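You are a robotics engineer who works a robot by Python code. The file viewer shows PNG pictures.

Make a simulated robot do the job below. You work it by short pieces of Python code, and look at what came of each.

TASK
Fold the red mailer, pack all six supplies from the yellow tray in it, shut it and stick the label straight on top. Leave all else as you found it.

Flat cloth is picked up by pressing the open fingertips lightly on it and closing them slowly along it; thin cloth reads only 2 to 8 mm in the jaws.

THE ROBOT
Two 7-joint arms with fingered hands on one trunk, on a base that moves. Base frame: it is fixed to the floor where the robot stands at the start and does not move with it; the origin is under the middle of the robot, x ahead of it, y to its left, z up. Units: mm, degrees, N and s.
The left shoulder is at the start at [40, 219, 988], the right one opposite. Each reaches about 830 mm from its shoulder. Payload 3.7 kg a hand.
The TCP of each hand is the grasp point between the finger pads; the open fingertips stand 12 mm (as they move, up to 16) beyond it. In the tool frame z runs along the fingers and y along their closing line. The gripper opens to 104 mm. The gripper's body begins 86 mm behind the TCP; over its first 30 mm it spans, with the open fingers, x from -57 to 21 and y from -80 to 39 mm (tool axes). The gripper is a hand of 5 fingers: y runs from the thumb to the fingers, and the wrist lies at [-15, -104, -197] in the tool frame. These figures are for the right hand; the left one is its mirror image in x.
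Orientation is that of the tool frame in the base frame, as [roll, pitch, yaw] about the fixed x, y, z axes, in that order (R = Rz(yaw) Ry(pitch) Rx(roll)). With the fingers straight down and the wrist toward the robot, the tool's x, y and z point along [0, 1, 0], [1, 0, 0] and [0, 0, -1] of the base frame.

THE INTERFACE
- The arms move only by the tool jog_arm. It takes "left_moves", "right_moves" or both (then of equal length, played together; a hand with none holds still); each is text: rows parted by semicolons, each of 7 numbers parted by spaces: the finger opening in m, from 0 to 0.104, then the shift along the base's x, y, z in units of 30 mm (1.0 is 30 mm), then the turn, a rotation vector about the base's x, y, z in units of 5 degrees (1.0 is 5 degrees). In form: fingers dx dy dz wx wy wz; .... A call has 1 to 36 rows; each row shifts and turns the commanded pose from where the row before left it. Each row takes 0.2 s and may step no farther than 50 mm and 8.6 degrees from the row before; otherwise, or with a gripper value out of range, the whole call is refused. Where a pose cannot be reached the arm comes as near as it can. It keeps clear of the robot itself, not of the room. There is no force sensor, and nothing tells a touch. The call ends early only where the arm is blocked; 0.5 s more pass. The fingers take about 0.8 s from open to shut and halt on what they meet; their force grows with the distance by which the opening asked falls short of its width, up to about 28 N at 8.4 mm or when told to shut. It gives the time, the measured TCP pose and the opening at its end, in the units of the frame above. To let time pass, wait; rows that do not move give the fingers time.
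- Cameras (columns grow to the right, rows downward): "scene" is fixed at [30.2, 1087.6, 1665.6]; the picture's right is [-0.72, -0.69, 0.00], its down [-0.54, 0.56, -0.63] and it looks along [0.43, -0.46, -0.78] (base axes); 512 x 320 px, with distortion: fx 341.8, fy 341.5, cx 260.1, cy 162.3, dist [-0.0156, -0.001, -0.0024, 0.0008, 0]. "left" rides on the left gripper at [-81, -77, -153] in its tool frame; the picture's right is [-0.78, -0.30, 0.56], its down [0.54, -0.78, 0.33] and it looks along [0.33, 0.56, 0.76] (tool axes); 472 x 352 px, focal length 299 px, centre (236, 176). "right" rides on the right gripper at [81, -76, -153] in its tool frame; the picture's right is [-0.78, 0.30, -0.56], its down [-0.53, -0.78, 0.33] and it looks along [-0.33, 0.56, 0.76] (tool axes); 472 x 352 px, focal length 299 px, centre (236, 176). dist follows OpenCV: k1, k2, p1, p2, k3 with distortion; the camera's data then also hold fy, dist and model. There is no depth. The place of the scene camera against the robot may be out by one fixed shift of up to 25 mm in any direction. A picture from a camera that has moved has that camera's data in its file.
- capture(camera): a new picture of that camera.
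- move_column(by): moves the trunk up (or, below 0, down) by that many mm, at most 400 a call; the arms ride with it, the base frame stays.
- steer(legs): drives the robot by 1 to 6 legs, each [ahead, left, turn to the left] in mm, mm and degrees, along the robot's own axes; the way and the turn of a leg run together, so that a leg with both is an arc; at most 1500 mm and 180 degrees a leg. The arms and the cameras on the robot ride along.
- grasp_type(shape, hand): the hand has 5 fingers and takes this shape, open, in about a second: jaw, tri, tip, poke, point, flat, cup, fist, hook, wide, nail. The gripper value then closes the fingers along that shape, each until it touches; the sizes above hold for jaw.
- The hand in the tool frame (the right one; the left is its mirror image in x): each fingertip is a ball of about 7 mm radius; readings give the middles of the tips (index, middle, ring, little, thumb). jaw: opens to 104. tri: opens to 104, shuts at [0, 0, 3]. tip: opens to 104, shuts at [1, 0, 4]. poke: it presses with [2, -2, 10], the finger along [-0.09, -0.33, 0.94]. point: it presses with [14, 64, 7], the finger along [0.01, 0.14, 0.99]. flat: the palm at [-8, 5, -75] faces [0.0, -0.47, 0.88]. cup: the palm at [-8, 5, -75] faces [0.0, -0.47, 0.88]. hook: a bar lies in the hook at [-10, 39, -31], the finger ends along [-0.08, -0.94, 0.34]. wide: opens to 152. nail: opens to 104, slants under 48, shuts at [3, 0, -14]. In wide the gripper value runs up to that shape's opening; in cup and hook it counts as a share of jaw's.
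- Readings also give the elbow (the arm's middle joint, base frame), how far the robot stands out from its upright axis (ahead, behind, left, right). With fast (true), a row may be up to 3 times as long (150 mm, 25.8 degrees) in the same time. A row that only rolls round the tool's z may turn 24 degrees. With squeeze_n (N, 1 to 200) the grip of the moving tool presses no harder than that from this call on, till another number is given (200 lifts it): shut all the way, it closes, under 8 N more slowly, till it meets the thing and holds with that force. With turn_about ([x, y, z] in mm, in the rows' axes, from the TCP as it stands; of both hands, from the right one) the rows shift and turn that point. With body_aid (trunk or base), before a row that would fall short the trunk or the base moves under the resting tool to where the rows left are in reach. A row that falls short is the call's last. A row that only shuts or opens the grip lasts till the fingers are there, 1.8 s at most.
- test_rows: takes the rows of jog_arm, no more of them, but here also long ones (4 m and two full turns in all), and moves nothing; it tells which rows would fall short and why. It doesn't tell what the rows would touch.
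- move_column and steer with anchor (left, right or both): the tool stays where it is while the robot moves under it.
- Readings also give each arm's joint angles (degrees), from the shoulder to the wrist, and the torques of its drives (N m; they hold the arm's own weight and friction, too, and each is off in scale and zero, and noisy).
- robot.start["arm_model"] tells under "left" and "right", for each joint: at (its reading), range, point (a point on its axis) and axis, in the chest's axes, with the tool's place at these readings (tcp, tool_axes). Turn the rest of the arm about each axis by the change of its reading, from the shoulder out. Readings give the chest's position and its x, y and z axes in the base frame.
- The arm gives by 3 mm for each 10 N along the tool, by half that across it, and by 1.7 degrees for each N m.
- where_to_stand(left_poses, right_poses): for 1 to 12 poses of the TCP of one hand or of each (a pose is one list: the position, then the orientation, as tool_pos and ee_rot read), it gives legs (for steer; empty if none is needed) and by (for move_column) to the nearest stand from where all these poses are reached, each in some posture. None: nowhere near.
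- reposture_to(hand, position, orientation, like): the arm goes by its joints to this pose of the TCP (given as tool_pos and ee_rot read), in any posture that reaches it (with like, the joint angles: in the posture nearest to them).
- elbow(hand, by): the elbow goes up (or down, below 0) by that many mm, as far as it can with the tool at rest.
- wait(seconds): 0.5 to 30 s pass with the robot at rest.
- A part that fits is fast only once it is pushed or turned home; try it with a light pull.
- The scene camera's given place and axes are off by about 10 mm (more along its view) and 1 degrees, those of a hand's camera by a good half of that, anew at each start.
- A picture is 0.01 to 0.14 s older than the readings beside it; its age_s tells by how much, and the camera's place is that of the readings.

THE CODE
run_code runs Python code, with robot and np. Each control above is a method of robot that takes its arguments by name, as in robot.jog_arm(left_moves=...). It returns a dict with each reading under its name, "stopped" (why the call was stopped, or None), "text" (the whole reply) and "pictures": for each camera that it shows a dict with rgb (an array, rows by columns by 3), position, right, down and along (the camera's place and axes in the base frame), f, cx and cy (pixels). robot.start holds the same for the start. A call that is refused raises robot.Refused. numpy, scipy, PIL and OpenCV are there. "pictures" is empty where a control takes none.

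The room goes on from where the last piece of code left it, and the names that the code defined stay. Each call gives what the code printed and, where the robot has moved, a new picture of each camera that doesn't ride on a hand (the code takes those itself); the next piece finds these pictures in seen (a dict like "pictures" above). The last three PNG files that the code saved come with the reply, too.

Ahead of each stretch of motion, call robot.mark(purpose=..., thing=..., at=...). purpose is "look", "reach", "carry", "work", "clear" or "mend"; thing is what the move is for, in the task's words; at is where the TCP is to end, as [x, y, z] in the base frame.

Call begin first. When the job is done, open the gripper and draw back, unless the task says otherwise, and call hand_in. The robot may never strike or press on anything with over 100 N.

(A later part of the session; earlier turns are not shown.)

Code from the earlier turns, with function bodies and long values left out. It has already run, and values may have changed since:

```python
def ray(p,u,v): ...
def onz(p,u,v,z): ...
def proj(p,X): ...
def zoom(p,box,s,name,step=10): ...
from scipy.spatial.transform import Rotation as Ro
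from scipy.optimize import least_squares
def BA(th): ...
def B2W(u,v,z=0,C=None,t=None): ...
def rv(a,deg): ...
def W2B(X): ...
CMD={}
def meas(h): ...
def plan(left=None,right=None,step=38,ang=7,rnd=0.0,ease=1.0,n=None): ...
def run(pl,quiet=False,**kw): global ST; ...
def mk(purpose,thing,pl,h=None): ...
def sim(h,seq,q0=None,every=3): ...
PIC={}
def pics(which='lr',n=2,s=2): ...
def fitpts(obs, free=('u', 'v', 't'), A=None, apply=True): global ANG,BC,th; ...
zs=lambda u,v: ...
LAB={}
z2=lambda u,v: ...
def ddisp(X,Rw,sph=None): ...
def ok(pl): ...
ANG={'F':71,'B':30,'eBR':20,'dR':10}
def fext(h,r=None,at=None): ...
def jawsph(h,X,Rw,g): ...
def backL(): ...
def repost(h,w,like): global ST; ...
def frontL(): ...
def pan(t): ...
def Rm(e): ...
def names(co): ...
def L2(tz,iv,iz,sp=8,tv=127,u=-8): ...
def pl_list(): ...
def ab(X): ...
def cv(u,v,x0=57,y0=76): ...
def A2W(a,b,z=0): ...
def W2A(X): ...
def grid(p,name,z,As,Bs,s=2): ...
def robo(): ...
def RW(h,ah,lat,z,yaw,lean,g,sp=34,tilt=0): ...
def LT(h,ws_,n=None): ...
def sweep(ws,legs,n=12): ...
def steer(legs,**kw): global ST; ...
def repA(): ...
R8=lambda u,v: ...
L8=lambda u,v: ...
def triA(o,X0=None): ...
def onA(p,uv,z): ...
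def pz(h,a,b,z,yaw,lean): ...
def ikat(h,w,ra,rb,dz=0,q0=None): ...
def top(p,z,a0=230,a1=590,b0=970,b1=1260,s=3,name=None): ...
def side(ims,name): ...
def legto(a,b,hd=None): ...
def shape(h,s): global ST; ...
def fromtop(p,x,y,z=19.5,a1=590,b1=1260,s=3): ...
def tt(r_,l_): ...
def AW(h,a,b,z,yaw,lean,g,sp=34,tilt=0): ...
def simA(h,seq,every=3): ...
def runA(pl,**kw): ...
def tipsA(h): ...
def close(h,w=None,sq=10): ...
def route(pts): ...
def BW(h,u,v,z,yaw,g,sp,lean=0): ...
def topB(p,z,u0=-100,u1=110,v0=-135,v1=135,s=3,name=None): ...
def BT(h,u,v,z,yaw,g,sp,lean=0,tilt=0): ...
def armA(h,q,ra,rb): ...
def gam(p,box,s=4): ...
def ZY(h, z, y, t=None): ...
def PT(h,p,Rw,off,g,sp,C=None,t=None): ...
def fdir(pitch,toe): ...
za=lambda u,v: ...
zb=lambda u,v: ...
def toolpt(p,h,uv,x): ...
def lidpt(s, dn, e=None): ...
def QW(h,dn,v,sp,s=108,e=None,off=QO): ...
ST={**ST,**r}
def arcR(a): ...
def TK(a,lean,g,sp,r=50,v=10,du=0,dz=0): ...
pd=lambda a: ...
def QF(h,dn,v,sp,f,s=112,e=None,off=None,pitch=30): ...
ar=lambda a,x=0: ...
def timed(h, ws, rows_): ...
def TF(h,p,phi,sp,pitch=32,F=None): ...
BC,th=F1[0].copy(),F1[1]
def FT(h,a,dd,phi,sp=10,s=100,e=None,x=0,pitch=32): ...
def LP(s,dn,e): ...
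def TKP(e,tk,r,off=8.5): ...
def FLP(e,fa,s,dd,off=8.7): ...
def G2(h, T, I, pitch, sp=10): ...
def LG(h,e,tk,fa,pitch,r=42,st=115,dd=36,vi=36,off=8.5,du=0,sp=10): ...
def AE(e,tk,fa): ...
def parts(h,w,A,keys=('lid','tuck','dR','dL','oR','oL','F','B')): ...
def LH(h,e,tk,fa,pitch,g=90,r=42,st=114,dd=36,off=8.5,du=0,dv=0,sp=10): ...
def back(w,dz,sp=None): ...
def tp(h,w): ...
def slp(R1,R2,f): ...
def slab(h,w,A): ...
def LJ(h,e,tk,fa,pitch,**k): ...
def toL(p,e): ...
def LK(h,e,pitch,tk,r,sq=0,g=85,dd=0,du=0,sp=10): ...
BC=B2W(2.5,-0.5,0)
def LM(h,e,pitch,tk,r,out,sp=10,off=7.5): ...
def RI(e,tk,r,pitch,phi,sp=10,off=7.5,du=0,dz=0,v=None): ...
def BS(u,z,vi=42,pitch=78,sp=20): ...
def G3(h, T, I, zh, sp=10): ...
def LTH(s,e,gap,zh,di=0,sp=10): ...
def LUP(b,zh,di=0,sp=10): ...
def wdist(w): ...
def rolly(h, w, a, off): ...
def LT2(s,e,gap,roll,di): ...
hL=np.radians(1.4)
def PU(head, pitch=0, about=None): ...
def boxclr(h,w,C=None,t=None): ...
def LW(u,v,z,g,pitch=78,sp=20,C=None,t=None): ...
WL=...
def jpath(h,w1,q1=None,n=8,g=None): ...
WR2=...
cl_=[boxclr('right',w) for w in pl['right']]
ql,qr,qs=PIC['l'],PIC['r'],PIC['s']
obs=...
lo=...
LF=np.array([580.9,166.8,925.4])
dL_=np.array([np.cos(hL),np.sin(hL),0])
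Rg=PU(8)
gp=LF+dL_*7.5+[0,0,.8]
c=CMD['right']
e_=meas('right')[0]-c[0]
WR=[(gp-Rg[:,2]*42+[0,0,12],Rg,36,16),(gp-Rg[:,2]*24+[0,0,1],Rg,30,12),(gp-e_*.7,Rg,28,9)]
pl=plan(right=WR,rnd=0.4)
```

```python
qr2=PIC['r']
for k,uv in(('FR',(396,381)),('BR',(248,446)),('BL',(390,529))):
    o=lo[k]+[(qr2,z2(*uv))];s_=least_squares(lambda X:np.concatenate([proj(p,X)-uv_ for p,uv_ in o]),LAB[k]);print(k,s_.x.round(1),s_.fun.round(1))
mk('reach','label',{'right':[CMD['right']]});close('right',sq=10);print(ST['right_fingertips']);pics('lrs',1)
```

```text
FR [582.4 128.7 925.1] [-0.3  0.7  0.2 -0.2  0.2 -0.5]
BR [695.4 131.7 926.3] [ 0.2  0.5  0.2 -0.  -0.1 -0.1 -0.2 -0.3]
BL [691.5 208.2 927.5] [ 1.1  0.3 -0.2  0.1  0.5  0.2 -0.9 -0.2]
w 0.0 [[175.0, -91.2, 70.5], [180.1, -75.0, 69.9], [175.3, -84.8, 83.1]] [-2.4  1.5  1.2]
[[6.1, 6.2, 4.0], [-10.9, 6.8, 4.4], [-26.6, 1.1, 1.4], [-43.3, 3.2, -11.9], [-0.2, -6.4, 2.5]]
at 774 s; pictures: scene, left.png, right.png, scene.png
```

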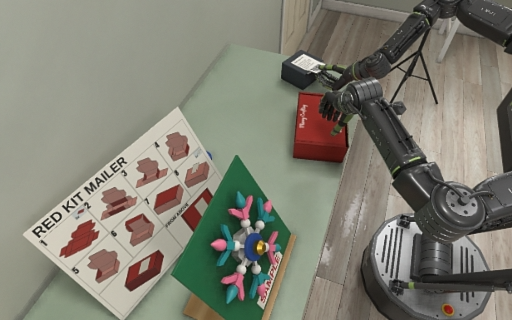

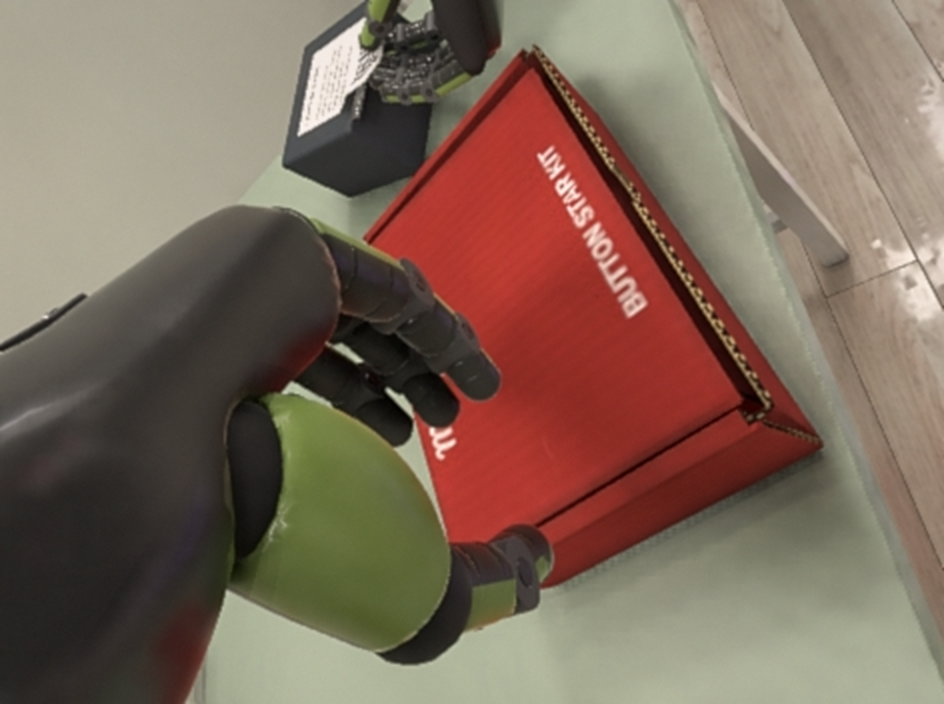

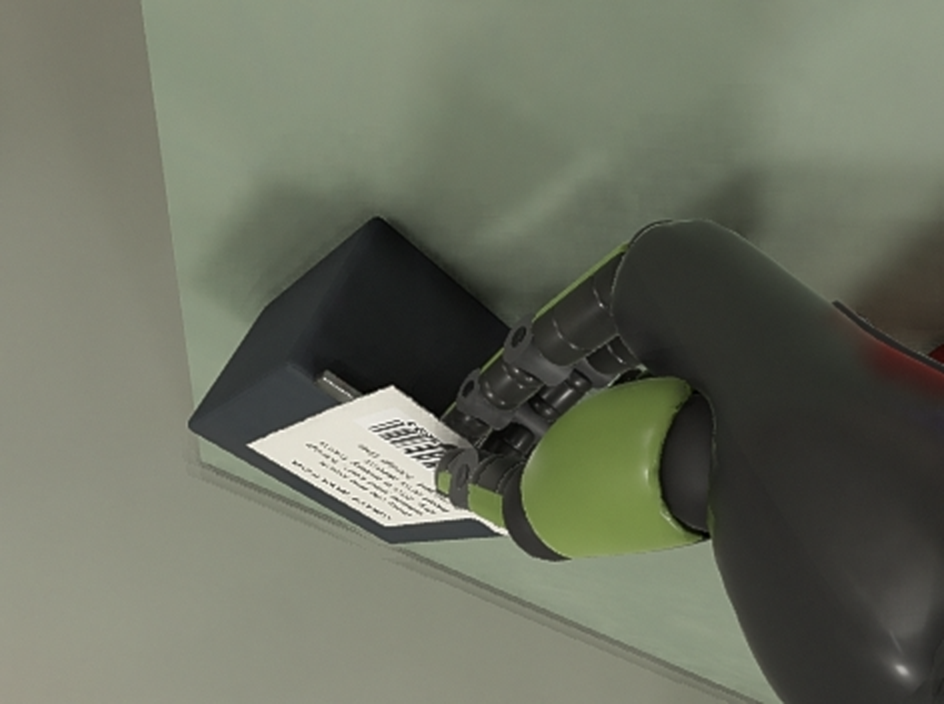

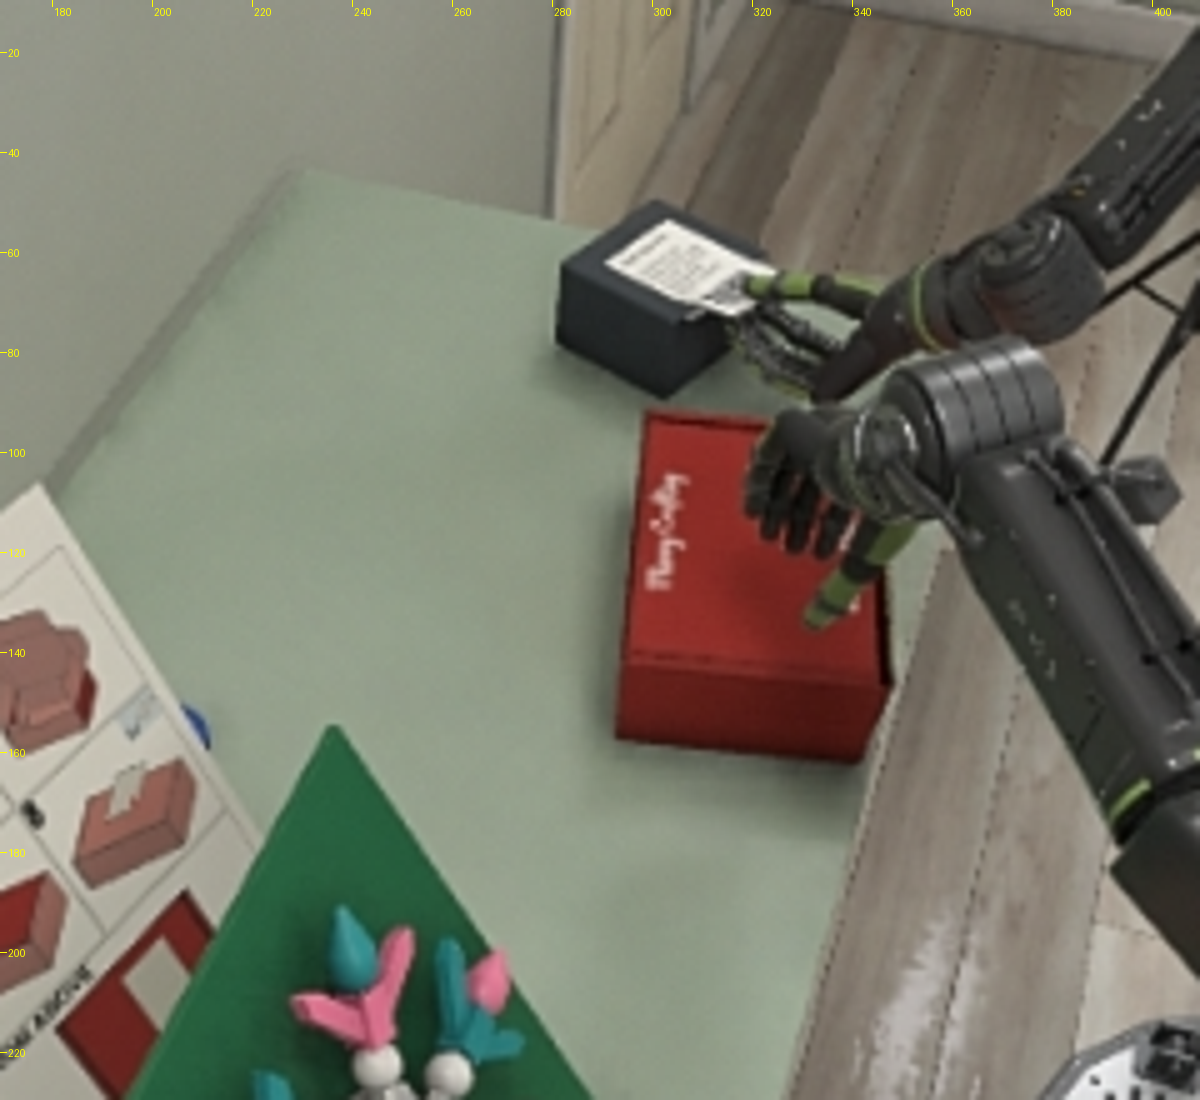

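```python
c=CMD['right'];p0=c[0].copy()
WR=[(p0+[2,0,16],PU(8,8,1.4),0,7),(p0+[7,0,42],PU(8,17,1.4),0,9),(p0+[9,0,66],PU(8,21,1.4),0,10),(p0+[4,0,82],PU(8,20,1.4),0,10)]
pl=plan(right=WR,rnd=0.4);ok(pl);mk('work','label',pl);run(pl);print(ST['right_fingertips'],fext('right').round(1));pics('lrs',1)
```

```text
t 776.3
left jaw tcpB [-25.7 112.5 150.7] err [1.9 0.1 0.7] [ 0.1 -0.1 -0.2] w 39.5 idx [-29.4  85.2 145.9] thb [-26.1 140.7 147.3] q [ 90  41 -82  93  96 -60 -29] elb [-205.  468.  304.]
right jaw tcpB [  12.8 -251.   157.3] err [ 0.   1.2 -0.2] [0.3 0.3 0.2] w 0.0 idx [  12.3 -255.8  150.3] thb [  15.8 -253.3  163. ] q [ 111   35 -119   87   77  -60 -106] elb [-368. -314.  395.]
[[4.8, 5.8, 4.0], [-10.8, 4.2, 4.3], [-26.8, -0.1, 0.7], [-43.8, 0.9, -12.5], [0.4, -6.6, 1.5]] [ 0.6  1.3 -0.7]
at 776 s; pictures: scene, left.png, right.png, scene.png
```

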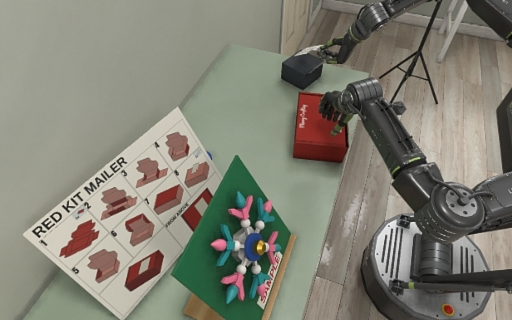

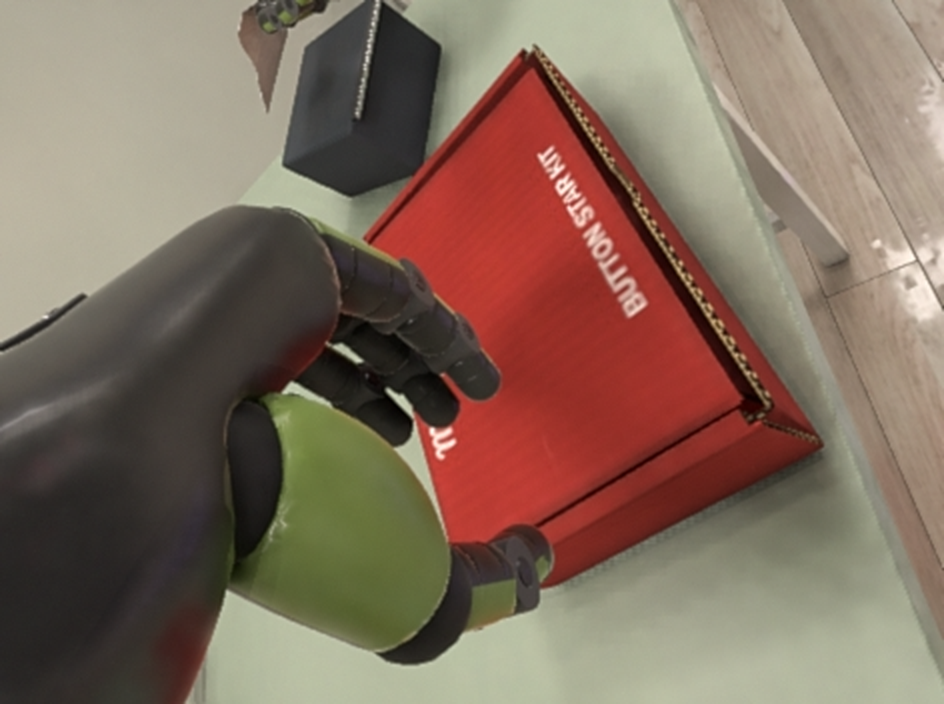

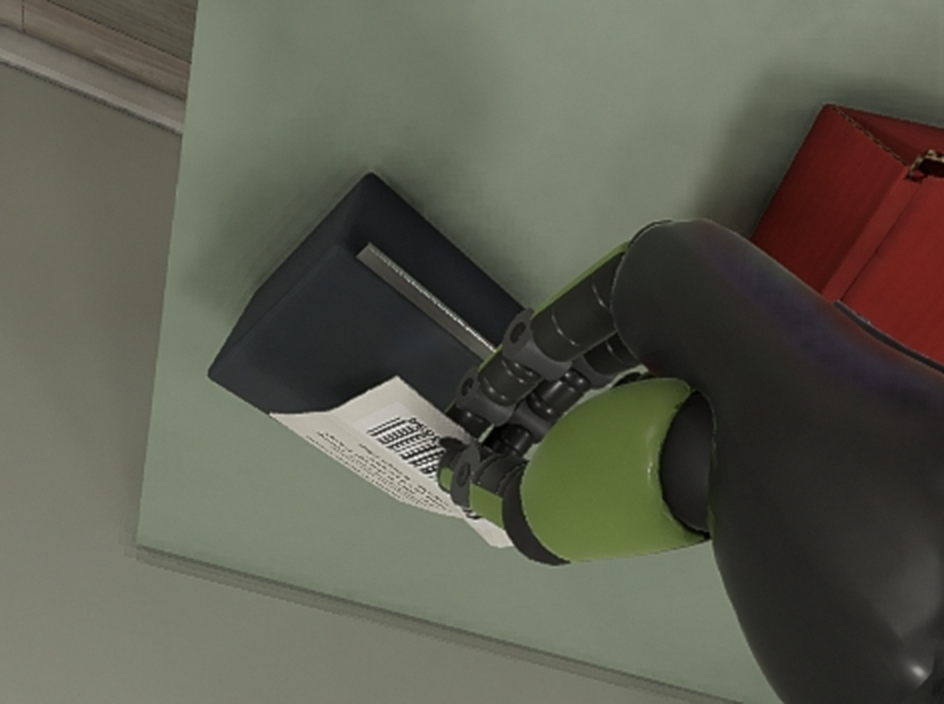

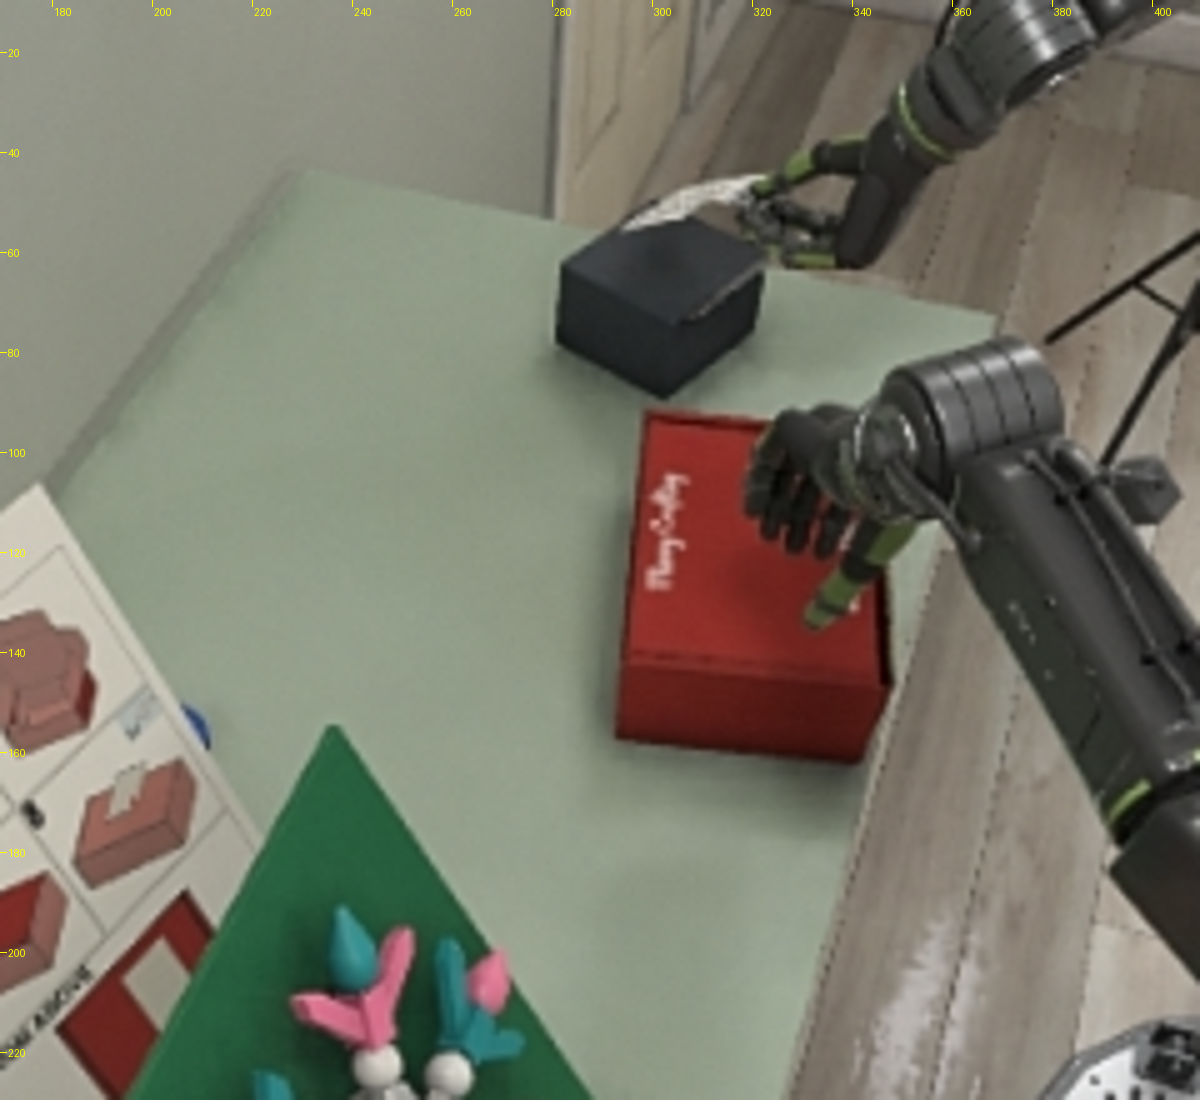

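```python
pics('lrs',3);ql,qr,qs=PIC['l'],PIC['r'],PIC['s']
zoom(qr,(120,170,290,290),7,'a.png',10);zoom(ql,(100,0,200,90),9,'b.png',10);zoom(qs,(280,30,345,70),16,'c.png',5)
```

```text
at 776 s; pictures: a.png, b.png, c.png
```

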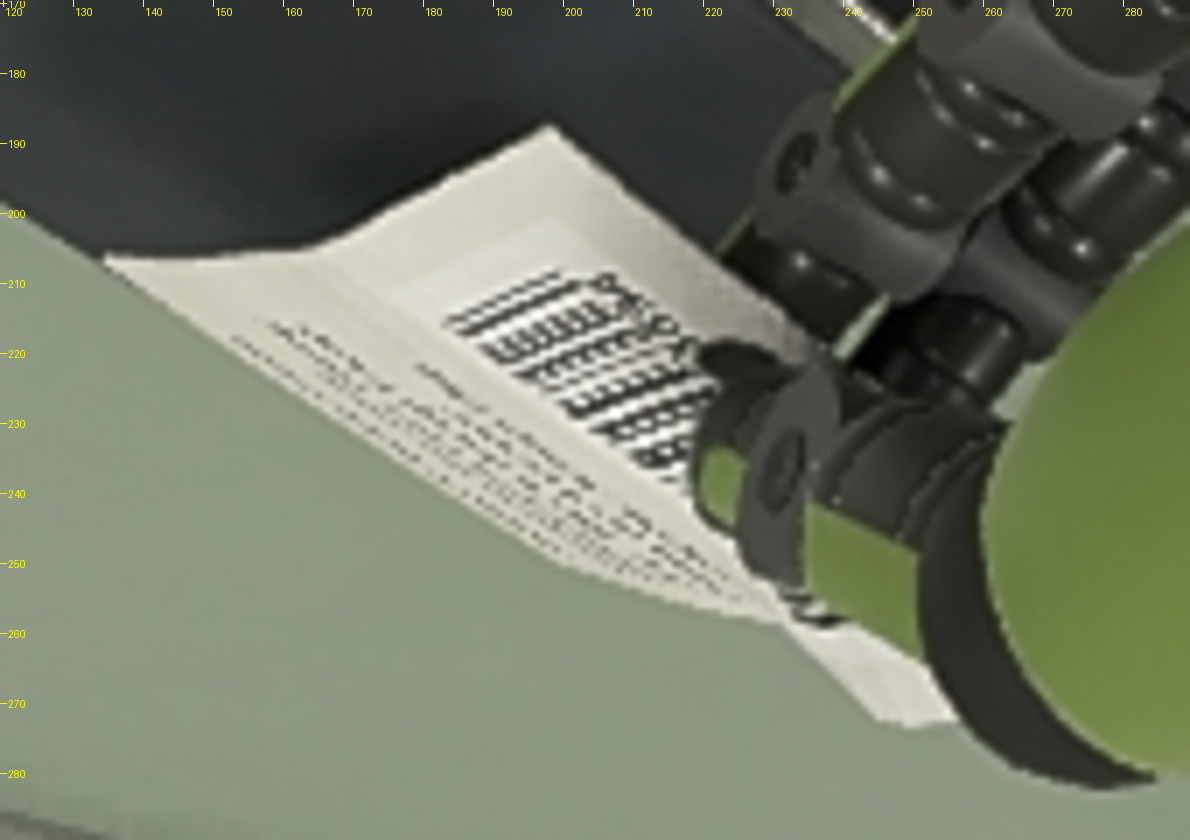

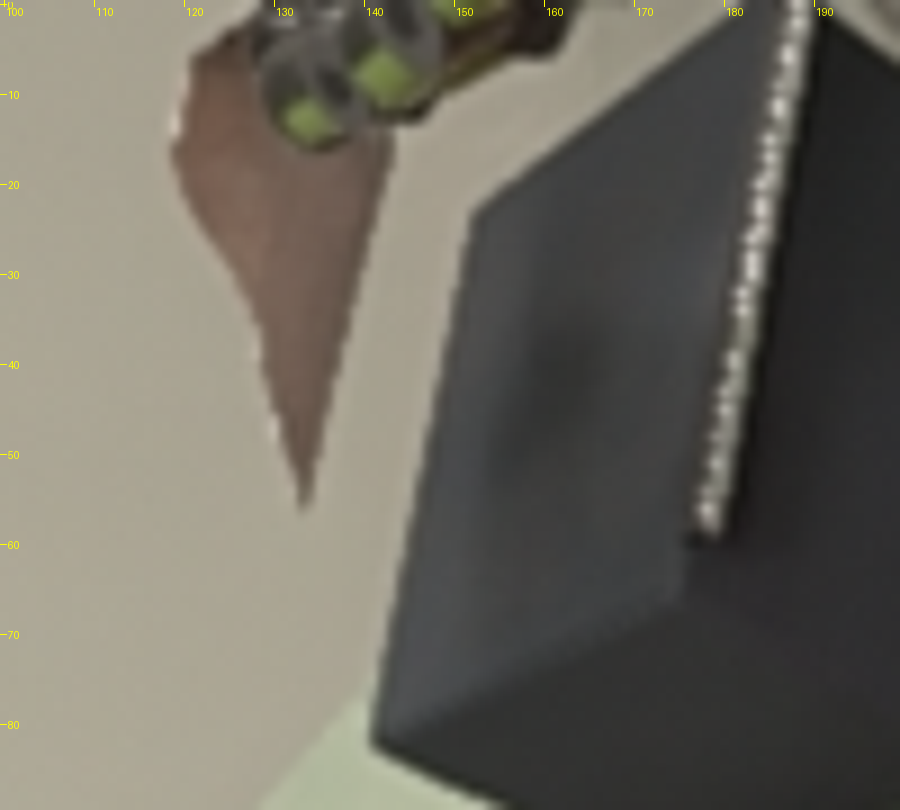

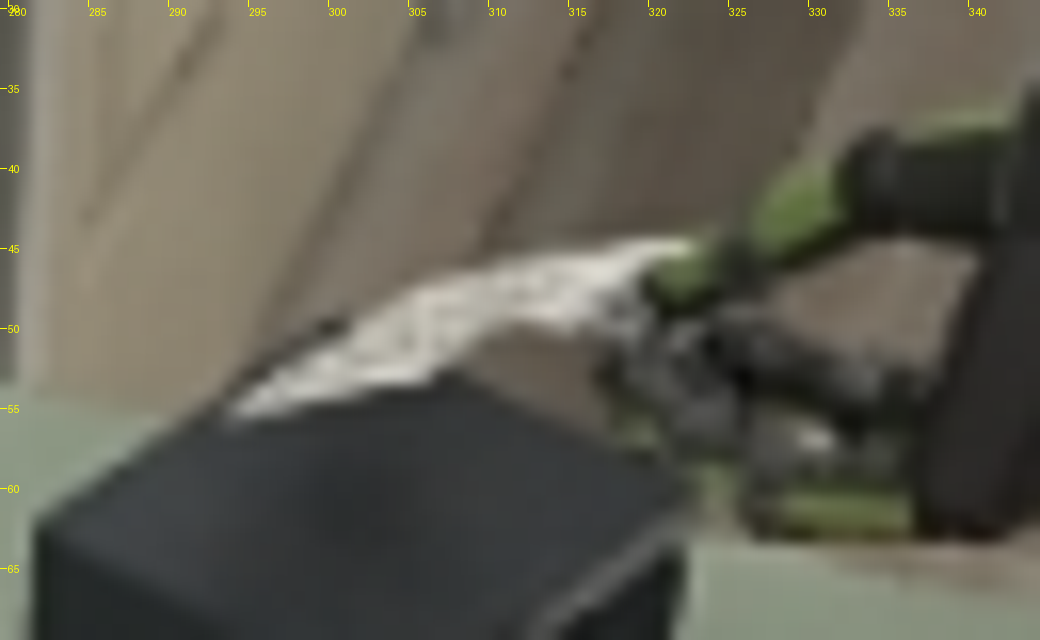

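```python
def tri3(o,x0):
    s_=least_squares(lambda X:np.concatenate([proj(p,X)-np.array(uv) for p,uv in o]),x0);return s_.x,s_.fun.round(1)
P_,R_=meas('right');tl_=lambda X:(R_.T@(X-P_)).round(1)
bl,r_=tri3([(qr,(199.5,250)),(ql,(133.2,56.5)),(qs,(293.3,55.6))],P_+[100,30,-40]);print('BL',bl.round(1),r_,tl_(bl))
fr,r_=tri3([(qr,(197.8,187.3)),(qs,(323.5,44.7))],P_+[0,-38,0]);print('FR',fr.round(1),r_,tl_(fr))
o_,d_=ray(qr,133.8,206.5);d_=d_/np.linalg.norm(d_)
for t_ in np.arange(220,290,10):
    X=o_+d_*t_;print(t_,X.round(1),round(np.linalg.norm(X-bl),1),round(np.linalg.norm(X-fr),1),proj(qs,X).round(1),proj(ql,X).round(1))
print(P_.round(1))
```

```text
BL [680.2 209.8 961.7] [-0.  -0.3 -0.7  0.3  0.5  0.2] [-27.   12.6 105.3]
FR [594.9 137.2 996.3] [-0.5  0.6  2.6  3.6] [31.9 10.5  3.9]
220 [643.8 121.2 993.7] 101.0 51.5 [317.7  41.9] [135.  -16.5]
230 [651.  123.7 987.3] 94.4 58.4 [315.5  43. ] [136.5 -10. ]
240 [658.3 126.2 980.8] 88.6 66.2 [313.3  44.1] [138.   -3.8]
250 [665.5 128.6 974.4] 83.5 74.4 [311.1  45.2] [139.4   2.1]
260 [672.7 131.1 967.9] 79.3 83.1 [309.   46.2] [140.7   7.8]
270 [679.9 133.6 961.4] 76.2 92.0 [306.9  47.3] [142.   13.3]
280 [687.2 136.  955. ] 74.4 101.1 [304.8  48.3] [143.2  18.5]
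[ 590.6  168.3 1008.8]
at 776 s; pictures: none, as the robot has not moved
```

```python
br=o_+d_*275;EC=(bl+br)/2;ed=bl-br;hd0=np.degrees(np.arctan2(-ed[0],ed[1]));print(EC.round(1),hd0,np.degrees(np.arcsin(ed[2]/np.linalg.norm(ed))))
ECt=R_.T@(EC-P_);c=CMD['right'];Rn=rv([0,0,1],np.degrees(th)-2.5)@c[1];hov=(B2W(57,0,72+17)-Rn@ECt,Rn,0,22)
print(W2B(hov[0]).round(1))
WR=[((c[0]+hov[0])/2+[-8,-6,8],slp(c[1],Rn,.5),0,24),(hov[0]+[0,0,6]+BA(th)@[0,-22,0],slp(c[1],Rn,.93),0,20),(hov[0],Rn,0,10)]
wl=LW(98,90,128,36,sp=14)
pl=plan(left=[LW(40,108,145,38,sp=18),wl],right=WR,rnd=0.6,ease=2)
def lcam(w):
    R2=w[1];return dict(position=w[0]+R2@np.array([-81,-77,-153.]),right=R2@np.array([-.78,-.30,.56]),down=R2@np.array([.54,-.78,.33]),along=R2@np.array([.33,.56,.76]),f=299,cx=236,cy=176)
print([(2*proj(lcam(wl),B2W(*p))).round() for p in((57,38,89),(57,-38,89),(-40,38,135),(79,-117,72),(-78,-118,72),(-78,118,72),(79,118,72))])
def hh2(a,b):
    A=jawsph('left',*a[:3]);B_=jawsph('right',*b[:3]);return round(min(np.linalg.norm(p-q)-r-s for p,r in A for q,s in B_))
print([hh2(a,b) for a,b in zip(pl['left'],pl['right'])],[boxclr('right',w) for w in pl['right']],[boxclr('left',w) for w in pl['left']],[round((w[0]+w[1]@ECt)[2]) for w in pl['right']]);sim('right',pl['right']);ok(pl)
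```

```text
[681.9 172.3 959.9] 2.57542999075756 2.625333011993889
[-34.7   0.4 137.2]
[array([574., 291.]), array([506., 167.]), array([754., -22.]), array([453., 123.]), array([ 684., -165.]), array([1253.,  172.]), array([652., 522.])]
[217, 205, 190, 176, 165, 153, 140, 127, 117, 110, 105, 102, 103, 107, 108, 108] [92, 83, 72, 63, 53, 48, 46, 44, 42, 40, 38, 36, 34, 31, 30, 29] [65, 64, 63, 62, 62, 61, 60, 58, 56, 54, 52, 50, 47, 45, 44, 44] [961, 960, 960, 960, 959, 959, 958, 956, 954, 952, 950, 948, 945, 943, 941, 940]
   0 [ 101   38 -102   88   68  -70 -108] e0 elb [-363. -332.  346.] wr [-119. -170.  323.]
   3 [  95   37  -92   96   63  -76 -109] e0 elb [-358. -330.  320.] wr [-143. -130.  322.]
   6 [  95   34  -92  102   63  -76 -108] e0 elb [-346. -319.  321.] wr [-166.  -87.  320.]
   9 [  94   30  -93  104   63  -74 -109] e0 elb [-331. -301.  320.] wr [-178.  -51.  314.]
   12 [  94   25  -93  105   63  -72 -110] e0 elb [-316. -280.  319.] wr [-185.  -18.  308.]
   15 [  93   23  -94  104   62  -72 -110] e0 elb [-309. -270.  316.] wr [-185.   -4.  303.]
at 776 s; pictures: scene
```

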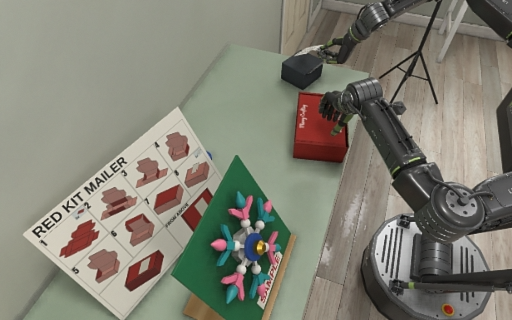

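```python
mk('carry','label',pl);run(pl);print(ST['right_fingertips']);pics('lrs',3)
```

```text
t 780.6
left jaw tcpB [ 99.3  88.3 127.8] err [ 1.3 -1.7 -0.2] [0.2 0.1 0.1] w 37.3 idx [ 94.   63.6 122.7] thb [100.3 114.7 124.4] q [ 88  19 -78  45 105 -66 -61] elb [-177.  352.  297.]
right jaw tcpB [-35.9  -1.1 135. ] err [-1.2 -1.5 -2.1] [-0.2  0.1 -0. ] w 0.0 idx [-33.7  -5.5 128. ] thb [-31.3  -1.2 139.3] q [ 111   20 -114  105   71  -55 -102] elb [-319. -247.  402.]
[[4.8, 5.8, 4.0], [-11.5, 5.1, 4.2], [-26.8, -0.1, 0.7], [-43.8, 0.9, -12.5], [0.3, -5.6, 2.8]]
at 781 s; pictures: scene, left.png, right.png, scene.png
```

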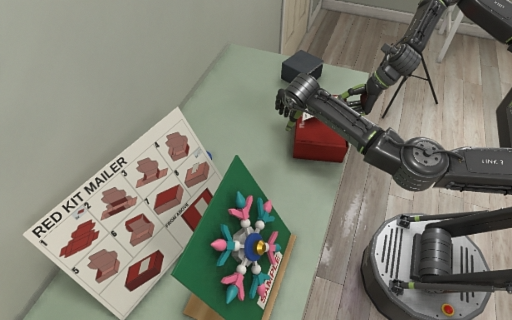

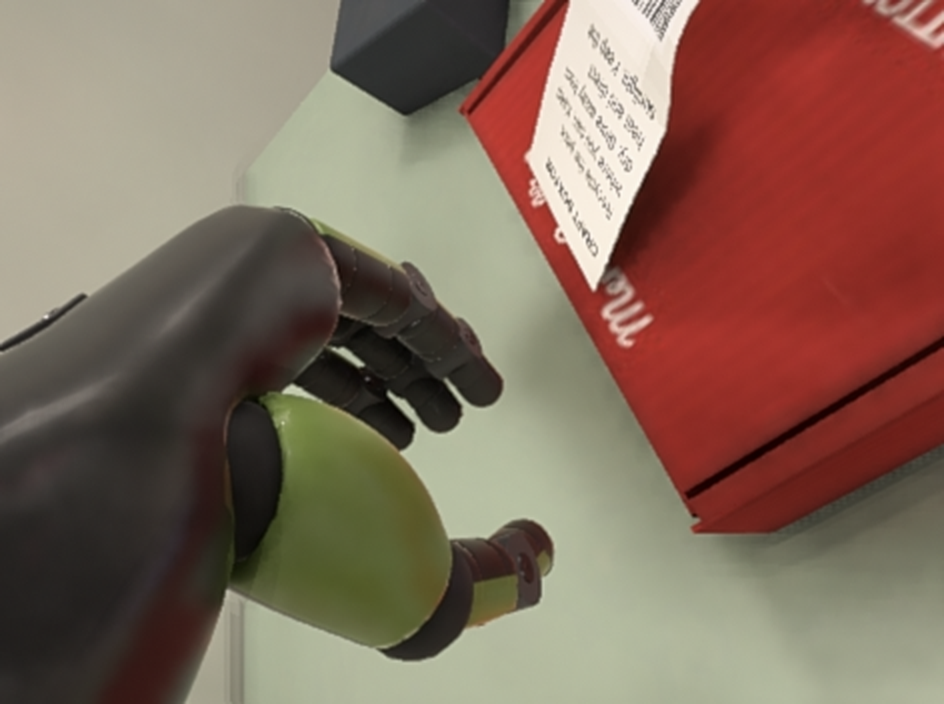

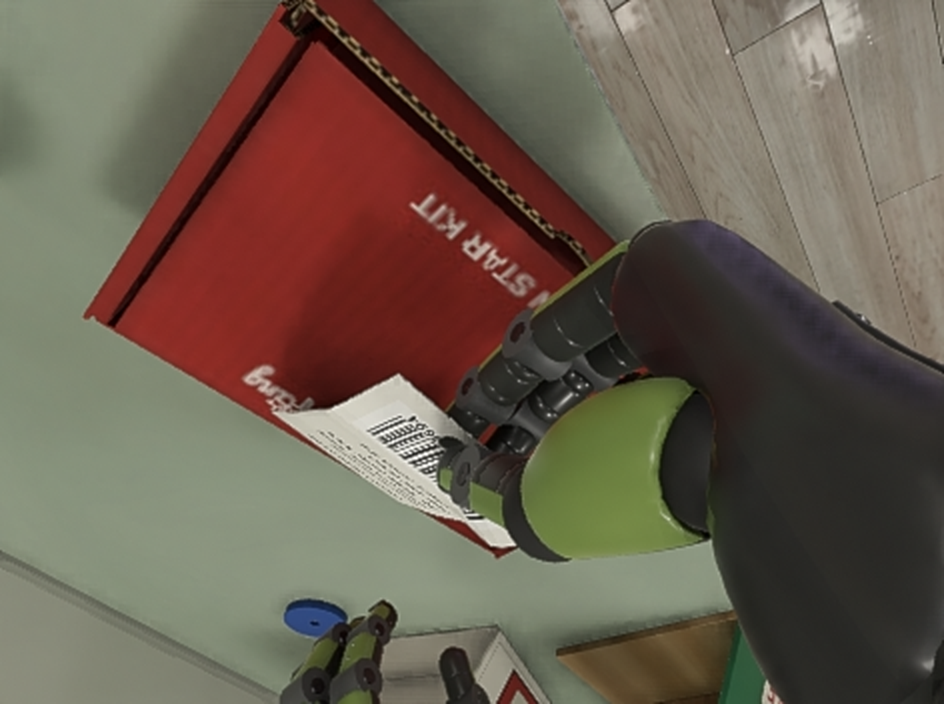

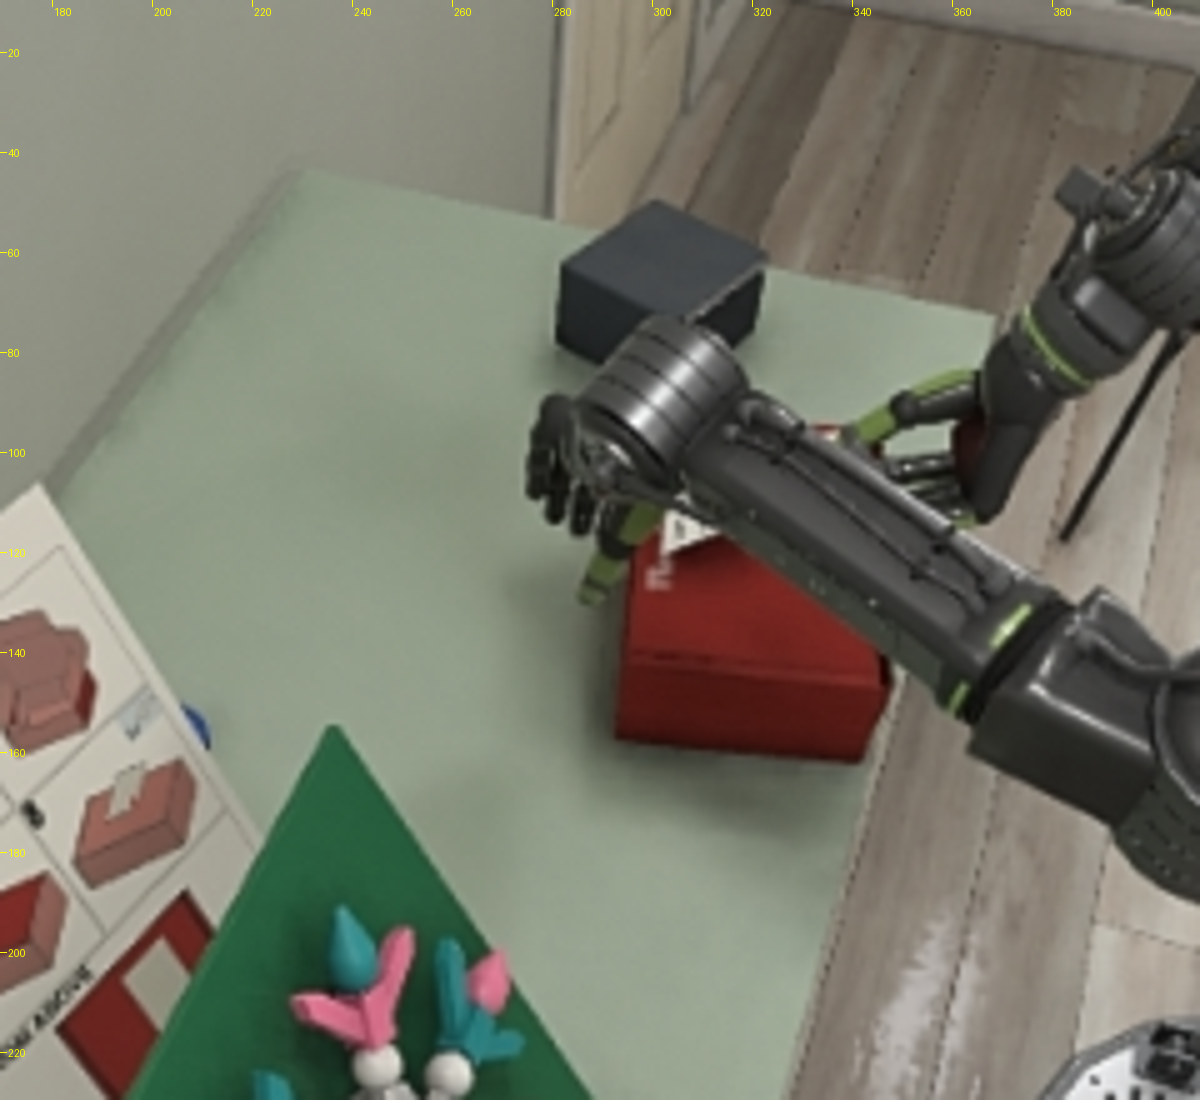

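```python
ql,qr,qs=PIC['l'],PIC['r'],PIC['s']
zoom(ql,(220,0,400,280),4,'a.png',10);zoom(qr,(30,0,280,290),4,'b.png',10);zoom(qr,(120,170,290,290),7,'c.png',10)
```

```text
at 781 s; pictures: a.png, b.png, c.png
```

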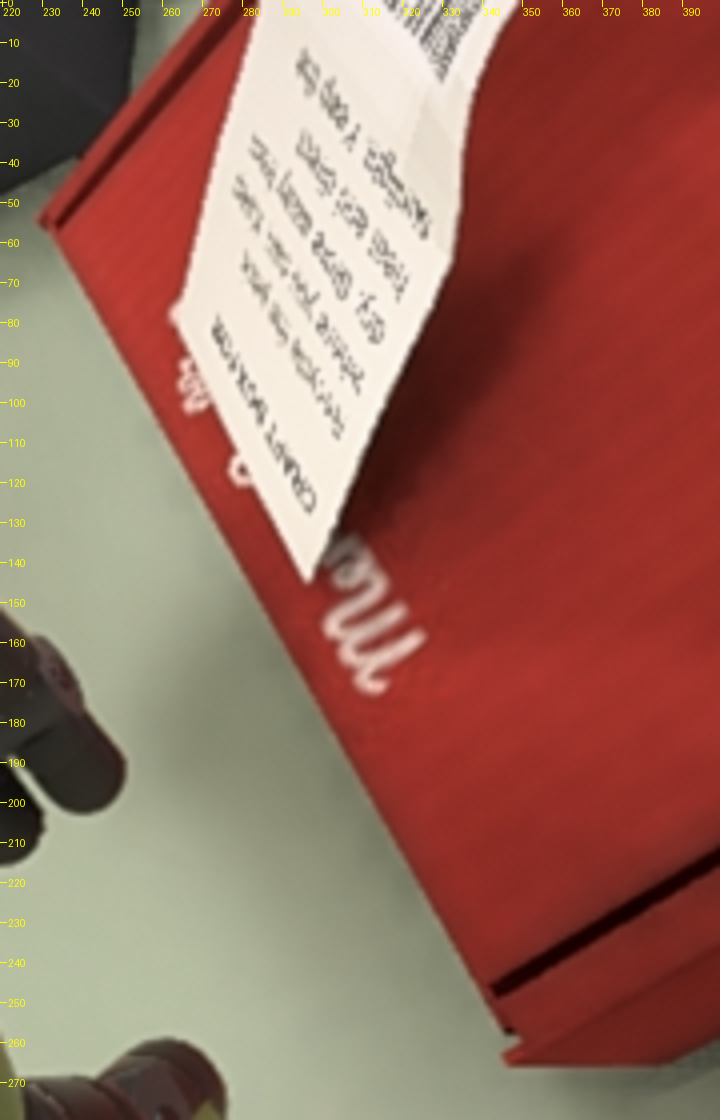

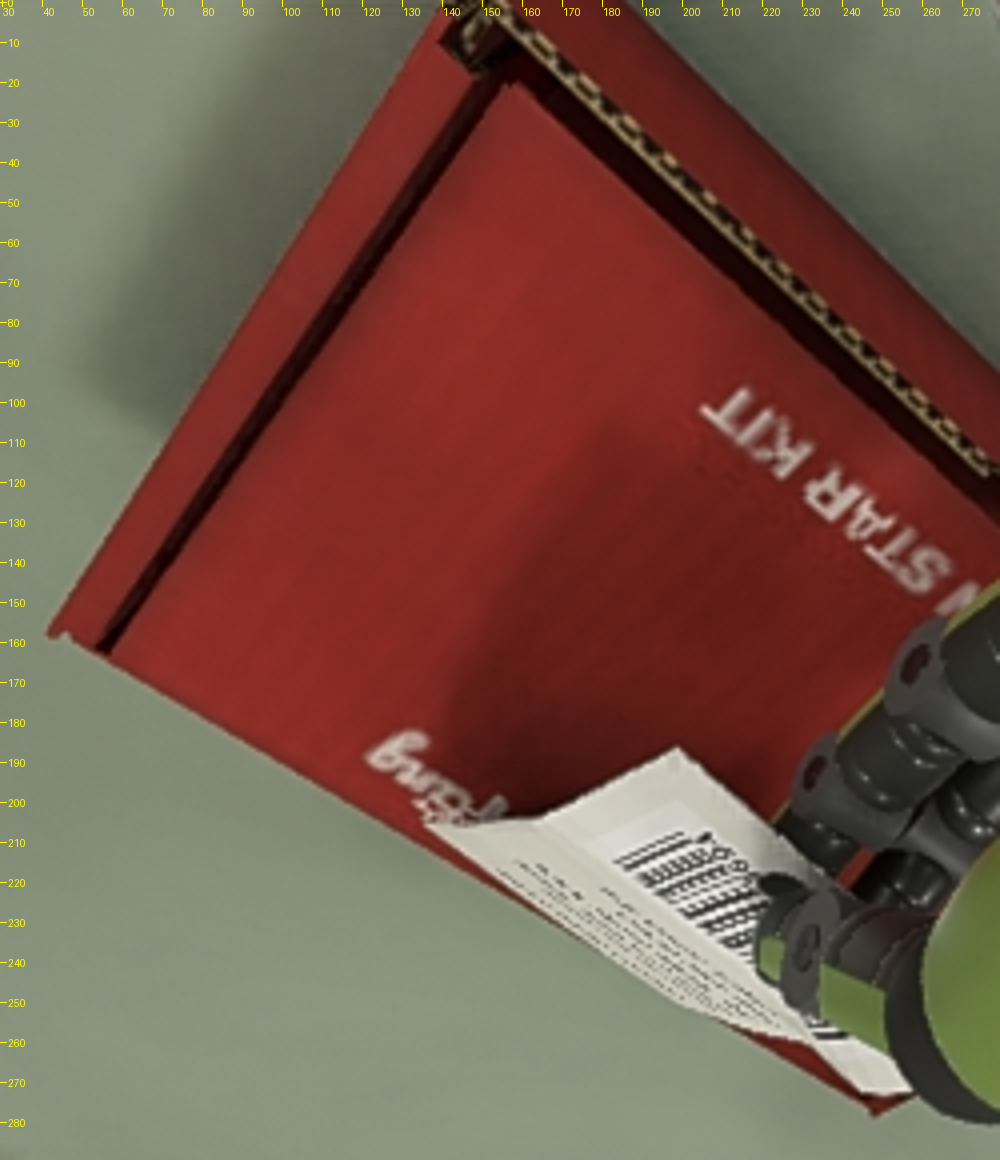

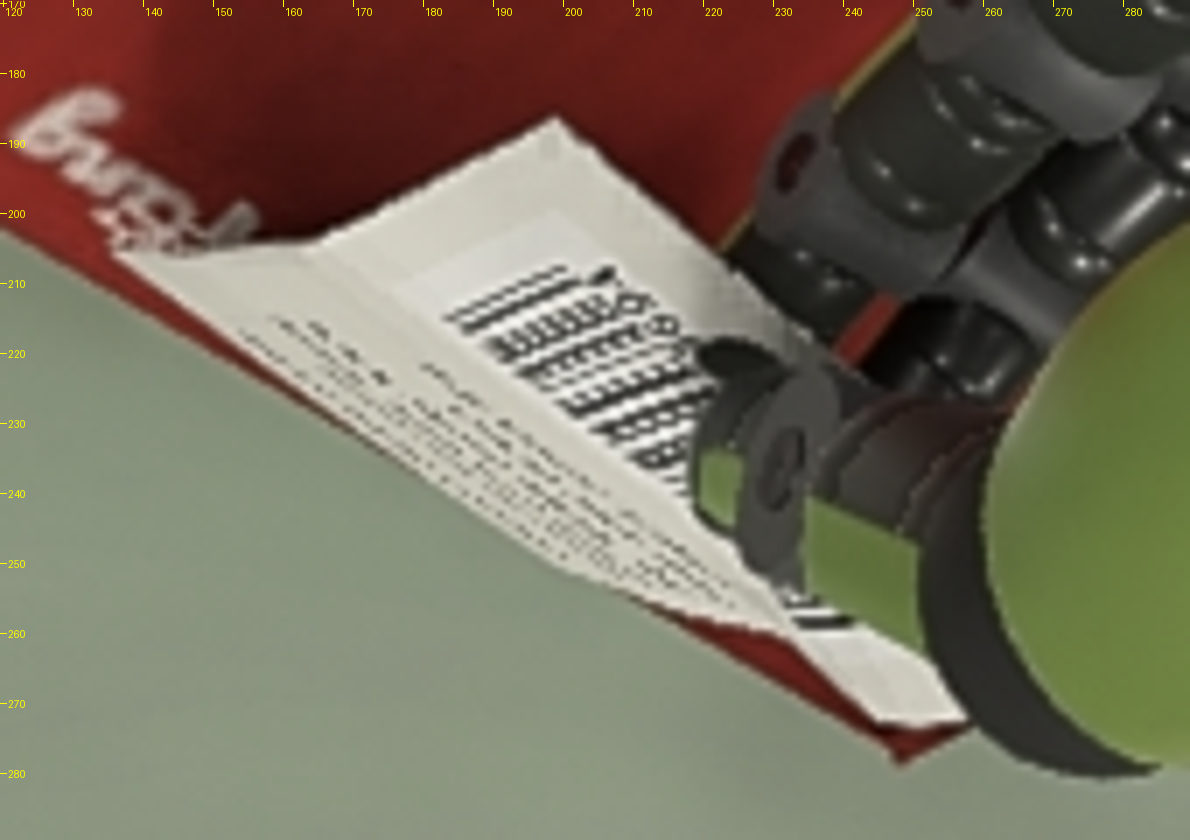

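```python
P_,R_=meas('right');Q={}
for k,o,x0 in(('BL',[(ql,(296.3,145.3)),(qr,(199,250.3))],(57,38,89)),('BR',[(ql,(263.5,78)),(qr,(135.3,205.3))],(57,-38,89)),('lidBR',[(ql,(233.5,58)),(qr,(57,162.5))],(79,-107,72)),('wBR',[(ql,(228.8,54.5)),(qr,(41,158))],(79,-118,72)),('wBL',[(ql,(345.5,265)),(qr,(248,278.5))],(79,118,72))):
    X,r_=tri3(o,B2W(*x0));Q[k]=X;print(k,W2B(X).round(1),r_)
for z in(70,72,74): print(z,'lidFR',W2B(onz(qr,157,20,BC[2]+z)).round(1),'lidBR',W2B(onz(qr,57,162.5,BC[2]+z)).round(1),W2B(onz(ql,233.5,58,BC[2]+z)).round(1),'lidBL',W2B(onz(ql,341.5,246,BC[2]+z)).round(1))
ed=(Q['BL']-Q['BR'])@BA(th);eb=(Q['wBL']-Q['wBR'])@BA(th);print(ed.round(1),np.linalg.norm(ed),np.degrees(np.arctan2(-ed[0],ed[1])),np.degrees(np.arctan2(-eb[0],eb[1])),proj(qs,Q['BL']),zs(665,556))
print(W2B(P_),np.linalg.norm((Q['BL']+Q['BR'])/2-P_))
```

```text
BL [57.9 39.4 87.9] [-0.4  0.   0.5 -0.3]
BR [ 53.7 -36.3  85.5] [ 0.  0. -0.  0.]
lidBR [  73.6 -104.8   72.9] [ 0.7  0.  -0.4  0.3]
wBR [  77.2 -116.    73.5] [-0.5 -0.   0.3 -0.2]
wBL [ 73.7 121.6  74.1] [ 0.1 -0.  -0.2  0.1]
70 lidFR [ -75.1 -106.7   70. ] lidBR [  76.3 -104.9   70. ] [  75.4 -109.8   70. ] lidBL [ 71.7 109.6  70. ]
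72 lidFR [ -75.8 -106.6   72. ] lidBR [  74.  -104.8   72. ] [  74.5 -107.    72. ] lidBL [ 70.9 110.1  72. ]
74 lidFR [ -76.6 -106.4   74. ] lidBR [  71.7 -104.6   74. ] [  73.7 -104.1   74. ] lidBL [ 70.1 110.6  74. ]
[ 4.2 75.8  2.4] 75.90599877517695 -3.18303412919635 0.8298890963692802 [302.1672857  120.35117685] (302.5, 120.7)
[-35.86655363  -1.10846433 135.02048948] 103.63146713193883
at 781 s; pictures: none, as the robot has not moved
```

```python
BC=B2W(-2.2,1.8,0);th+=np.radians(.75);ANG.update(lid=90,B=90)
EC=(Q['BL']+Q['BR'])/2;c=CMD['right'];e_=P_-c[0];print(W2B(EC).round(1),(e_@BA(th)).round(1))
Qr=rv([0,0,1],3.7)@Ro.from_rotvec(BA(th)[:,0]*np.radians(-1.8)).as_matrix()
def far(u,v,z): return B2W(u,v,z)+Qr@(P_-EC)-e_
Ra=Qr@c[1];Rb=Ro.from_rotvec(BA(th)[:,1]*np.radians(8)).as_matrix()@rv([0,0,1],-2)@Ra
w1=(far(57,0,79),Ra,0,4);w2=(far(57,0,72),Ra,0,3.5);w3=(B2W(-37.5,-4.5,108)-e_,Rb,0,4)
print([W2B(w[0]+e_).round(1) for w in(w1,w2,w3)],[boxclr('right',w) for w in(w1,w2,w3)])
pl=plan(right=[w1,w2,w3],rnd=0.4,ease=1.5);ok(pl);mk('carry','label',pl);run(pl);pics('lr',3);ql,qr=PIC['l'],PIC['r']
zoom(ql,(220,0,400,280),4,'a.png',10);zoom(qr,(30,0,290,300),4,'b.png',10)
```

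```text
[58.  -1.  86.7] [-1.2 -1.5 -2.1]
[array([-34.5,  -5.9, 127.4]), array([-34.5,  -5.9, 120.4]), array([-37.5,  -4.5, 108. ])] [21, 14, 6]
t 782.8
left jaw tcpB [102.7  85.2 127.8] err [ 1.4 -1.6 -0.2] [0.2 0.1 0.1] w 37.3 idx [ 97.1  60.6 122.7] thb [104.1 111.6 124.4] q [ 88  19 -78  45 105 -66 -61] elb [-170.  353.  297.]
right jaw tcpB [-36.6  -3.2 108.8] err [-0.3 -0.2 -1.3] [-0.   0.2 -0.2] w 0.0 idx [-35.3  -7.7 101.7] thb [-31.5  -3.1 112.4] q [ 109   18 -114   99   82  -57 -113] elb [-315. -240.  393.]
at 783 s; pictures: scene, right.png, a.png, b.png
```

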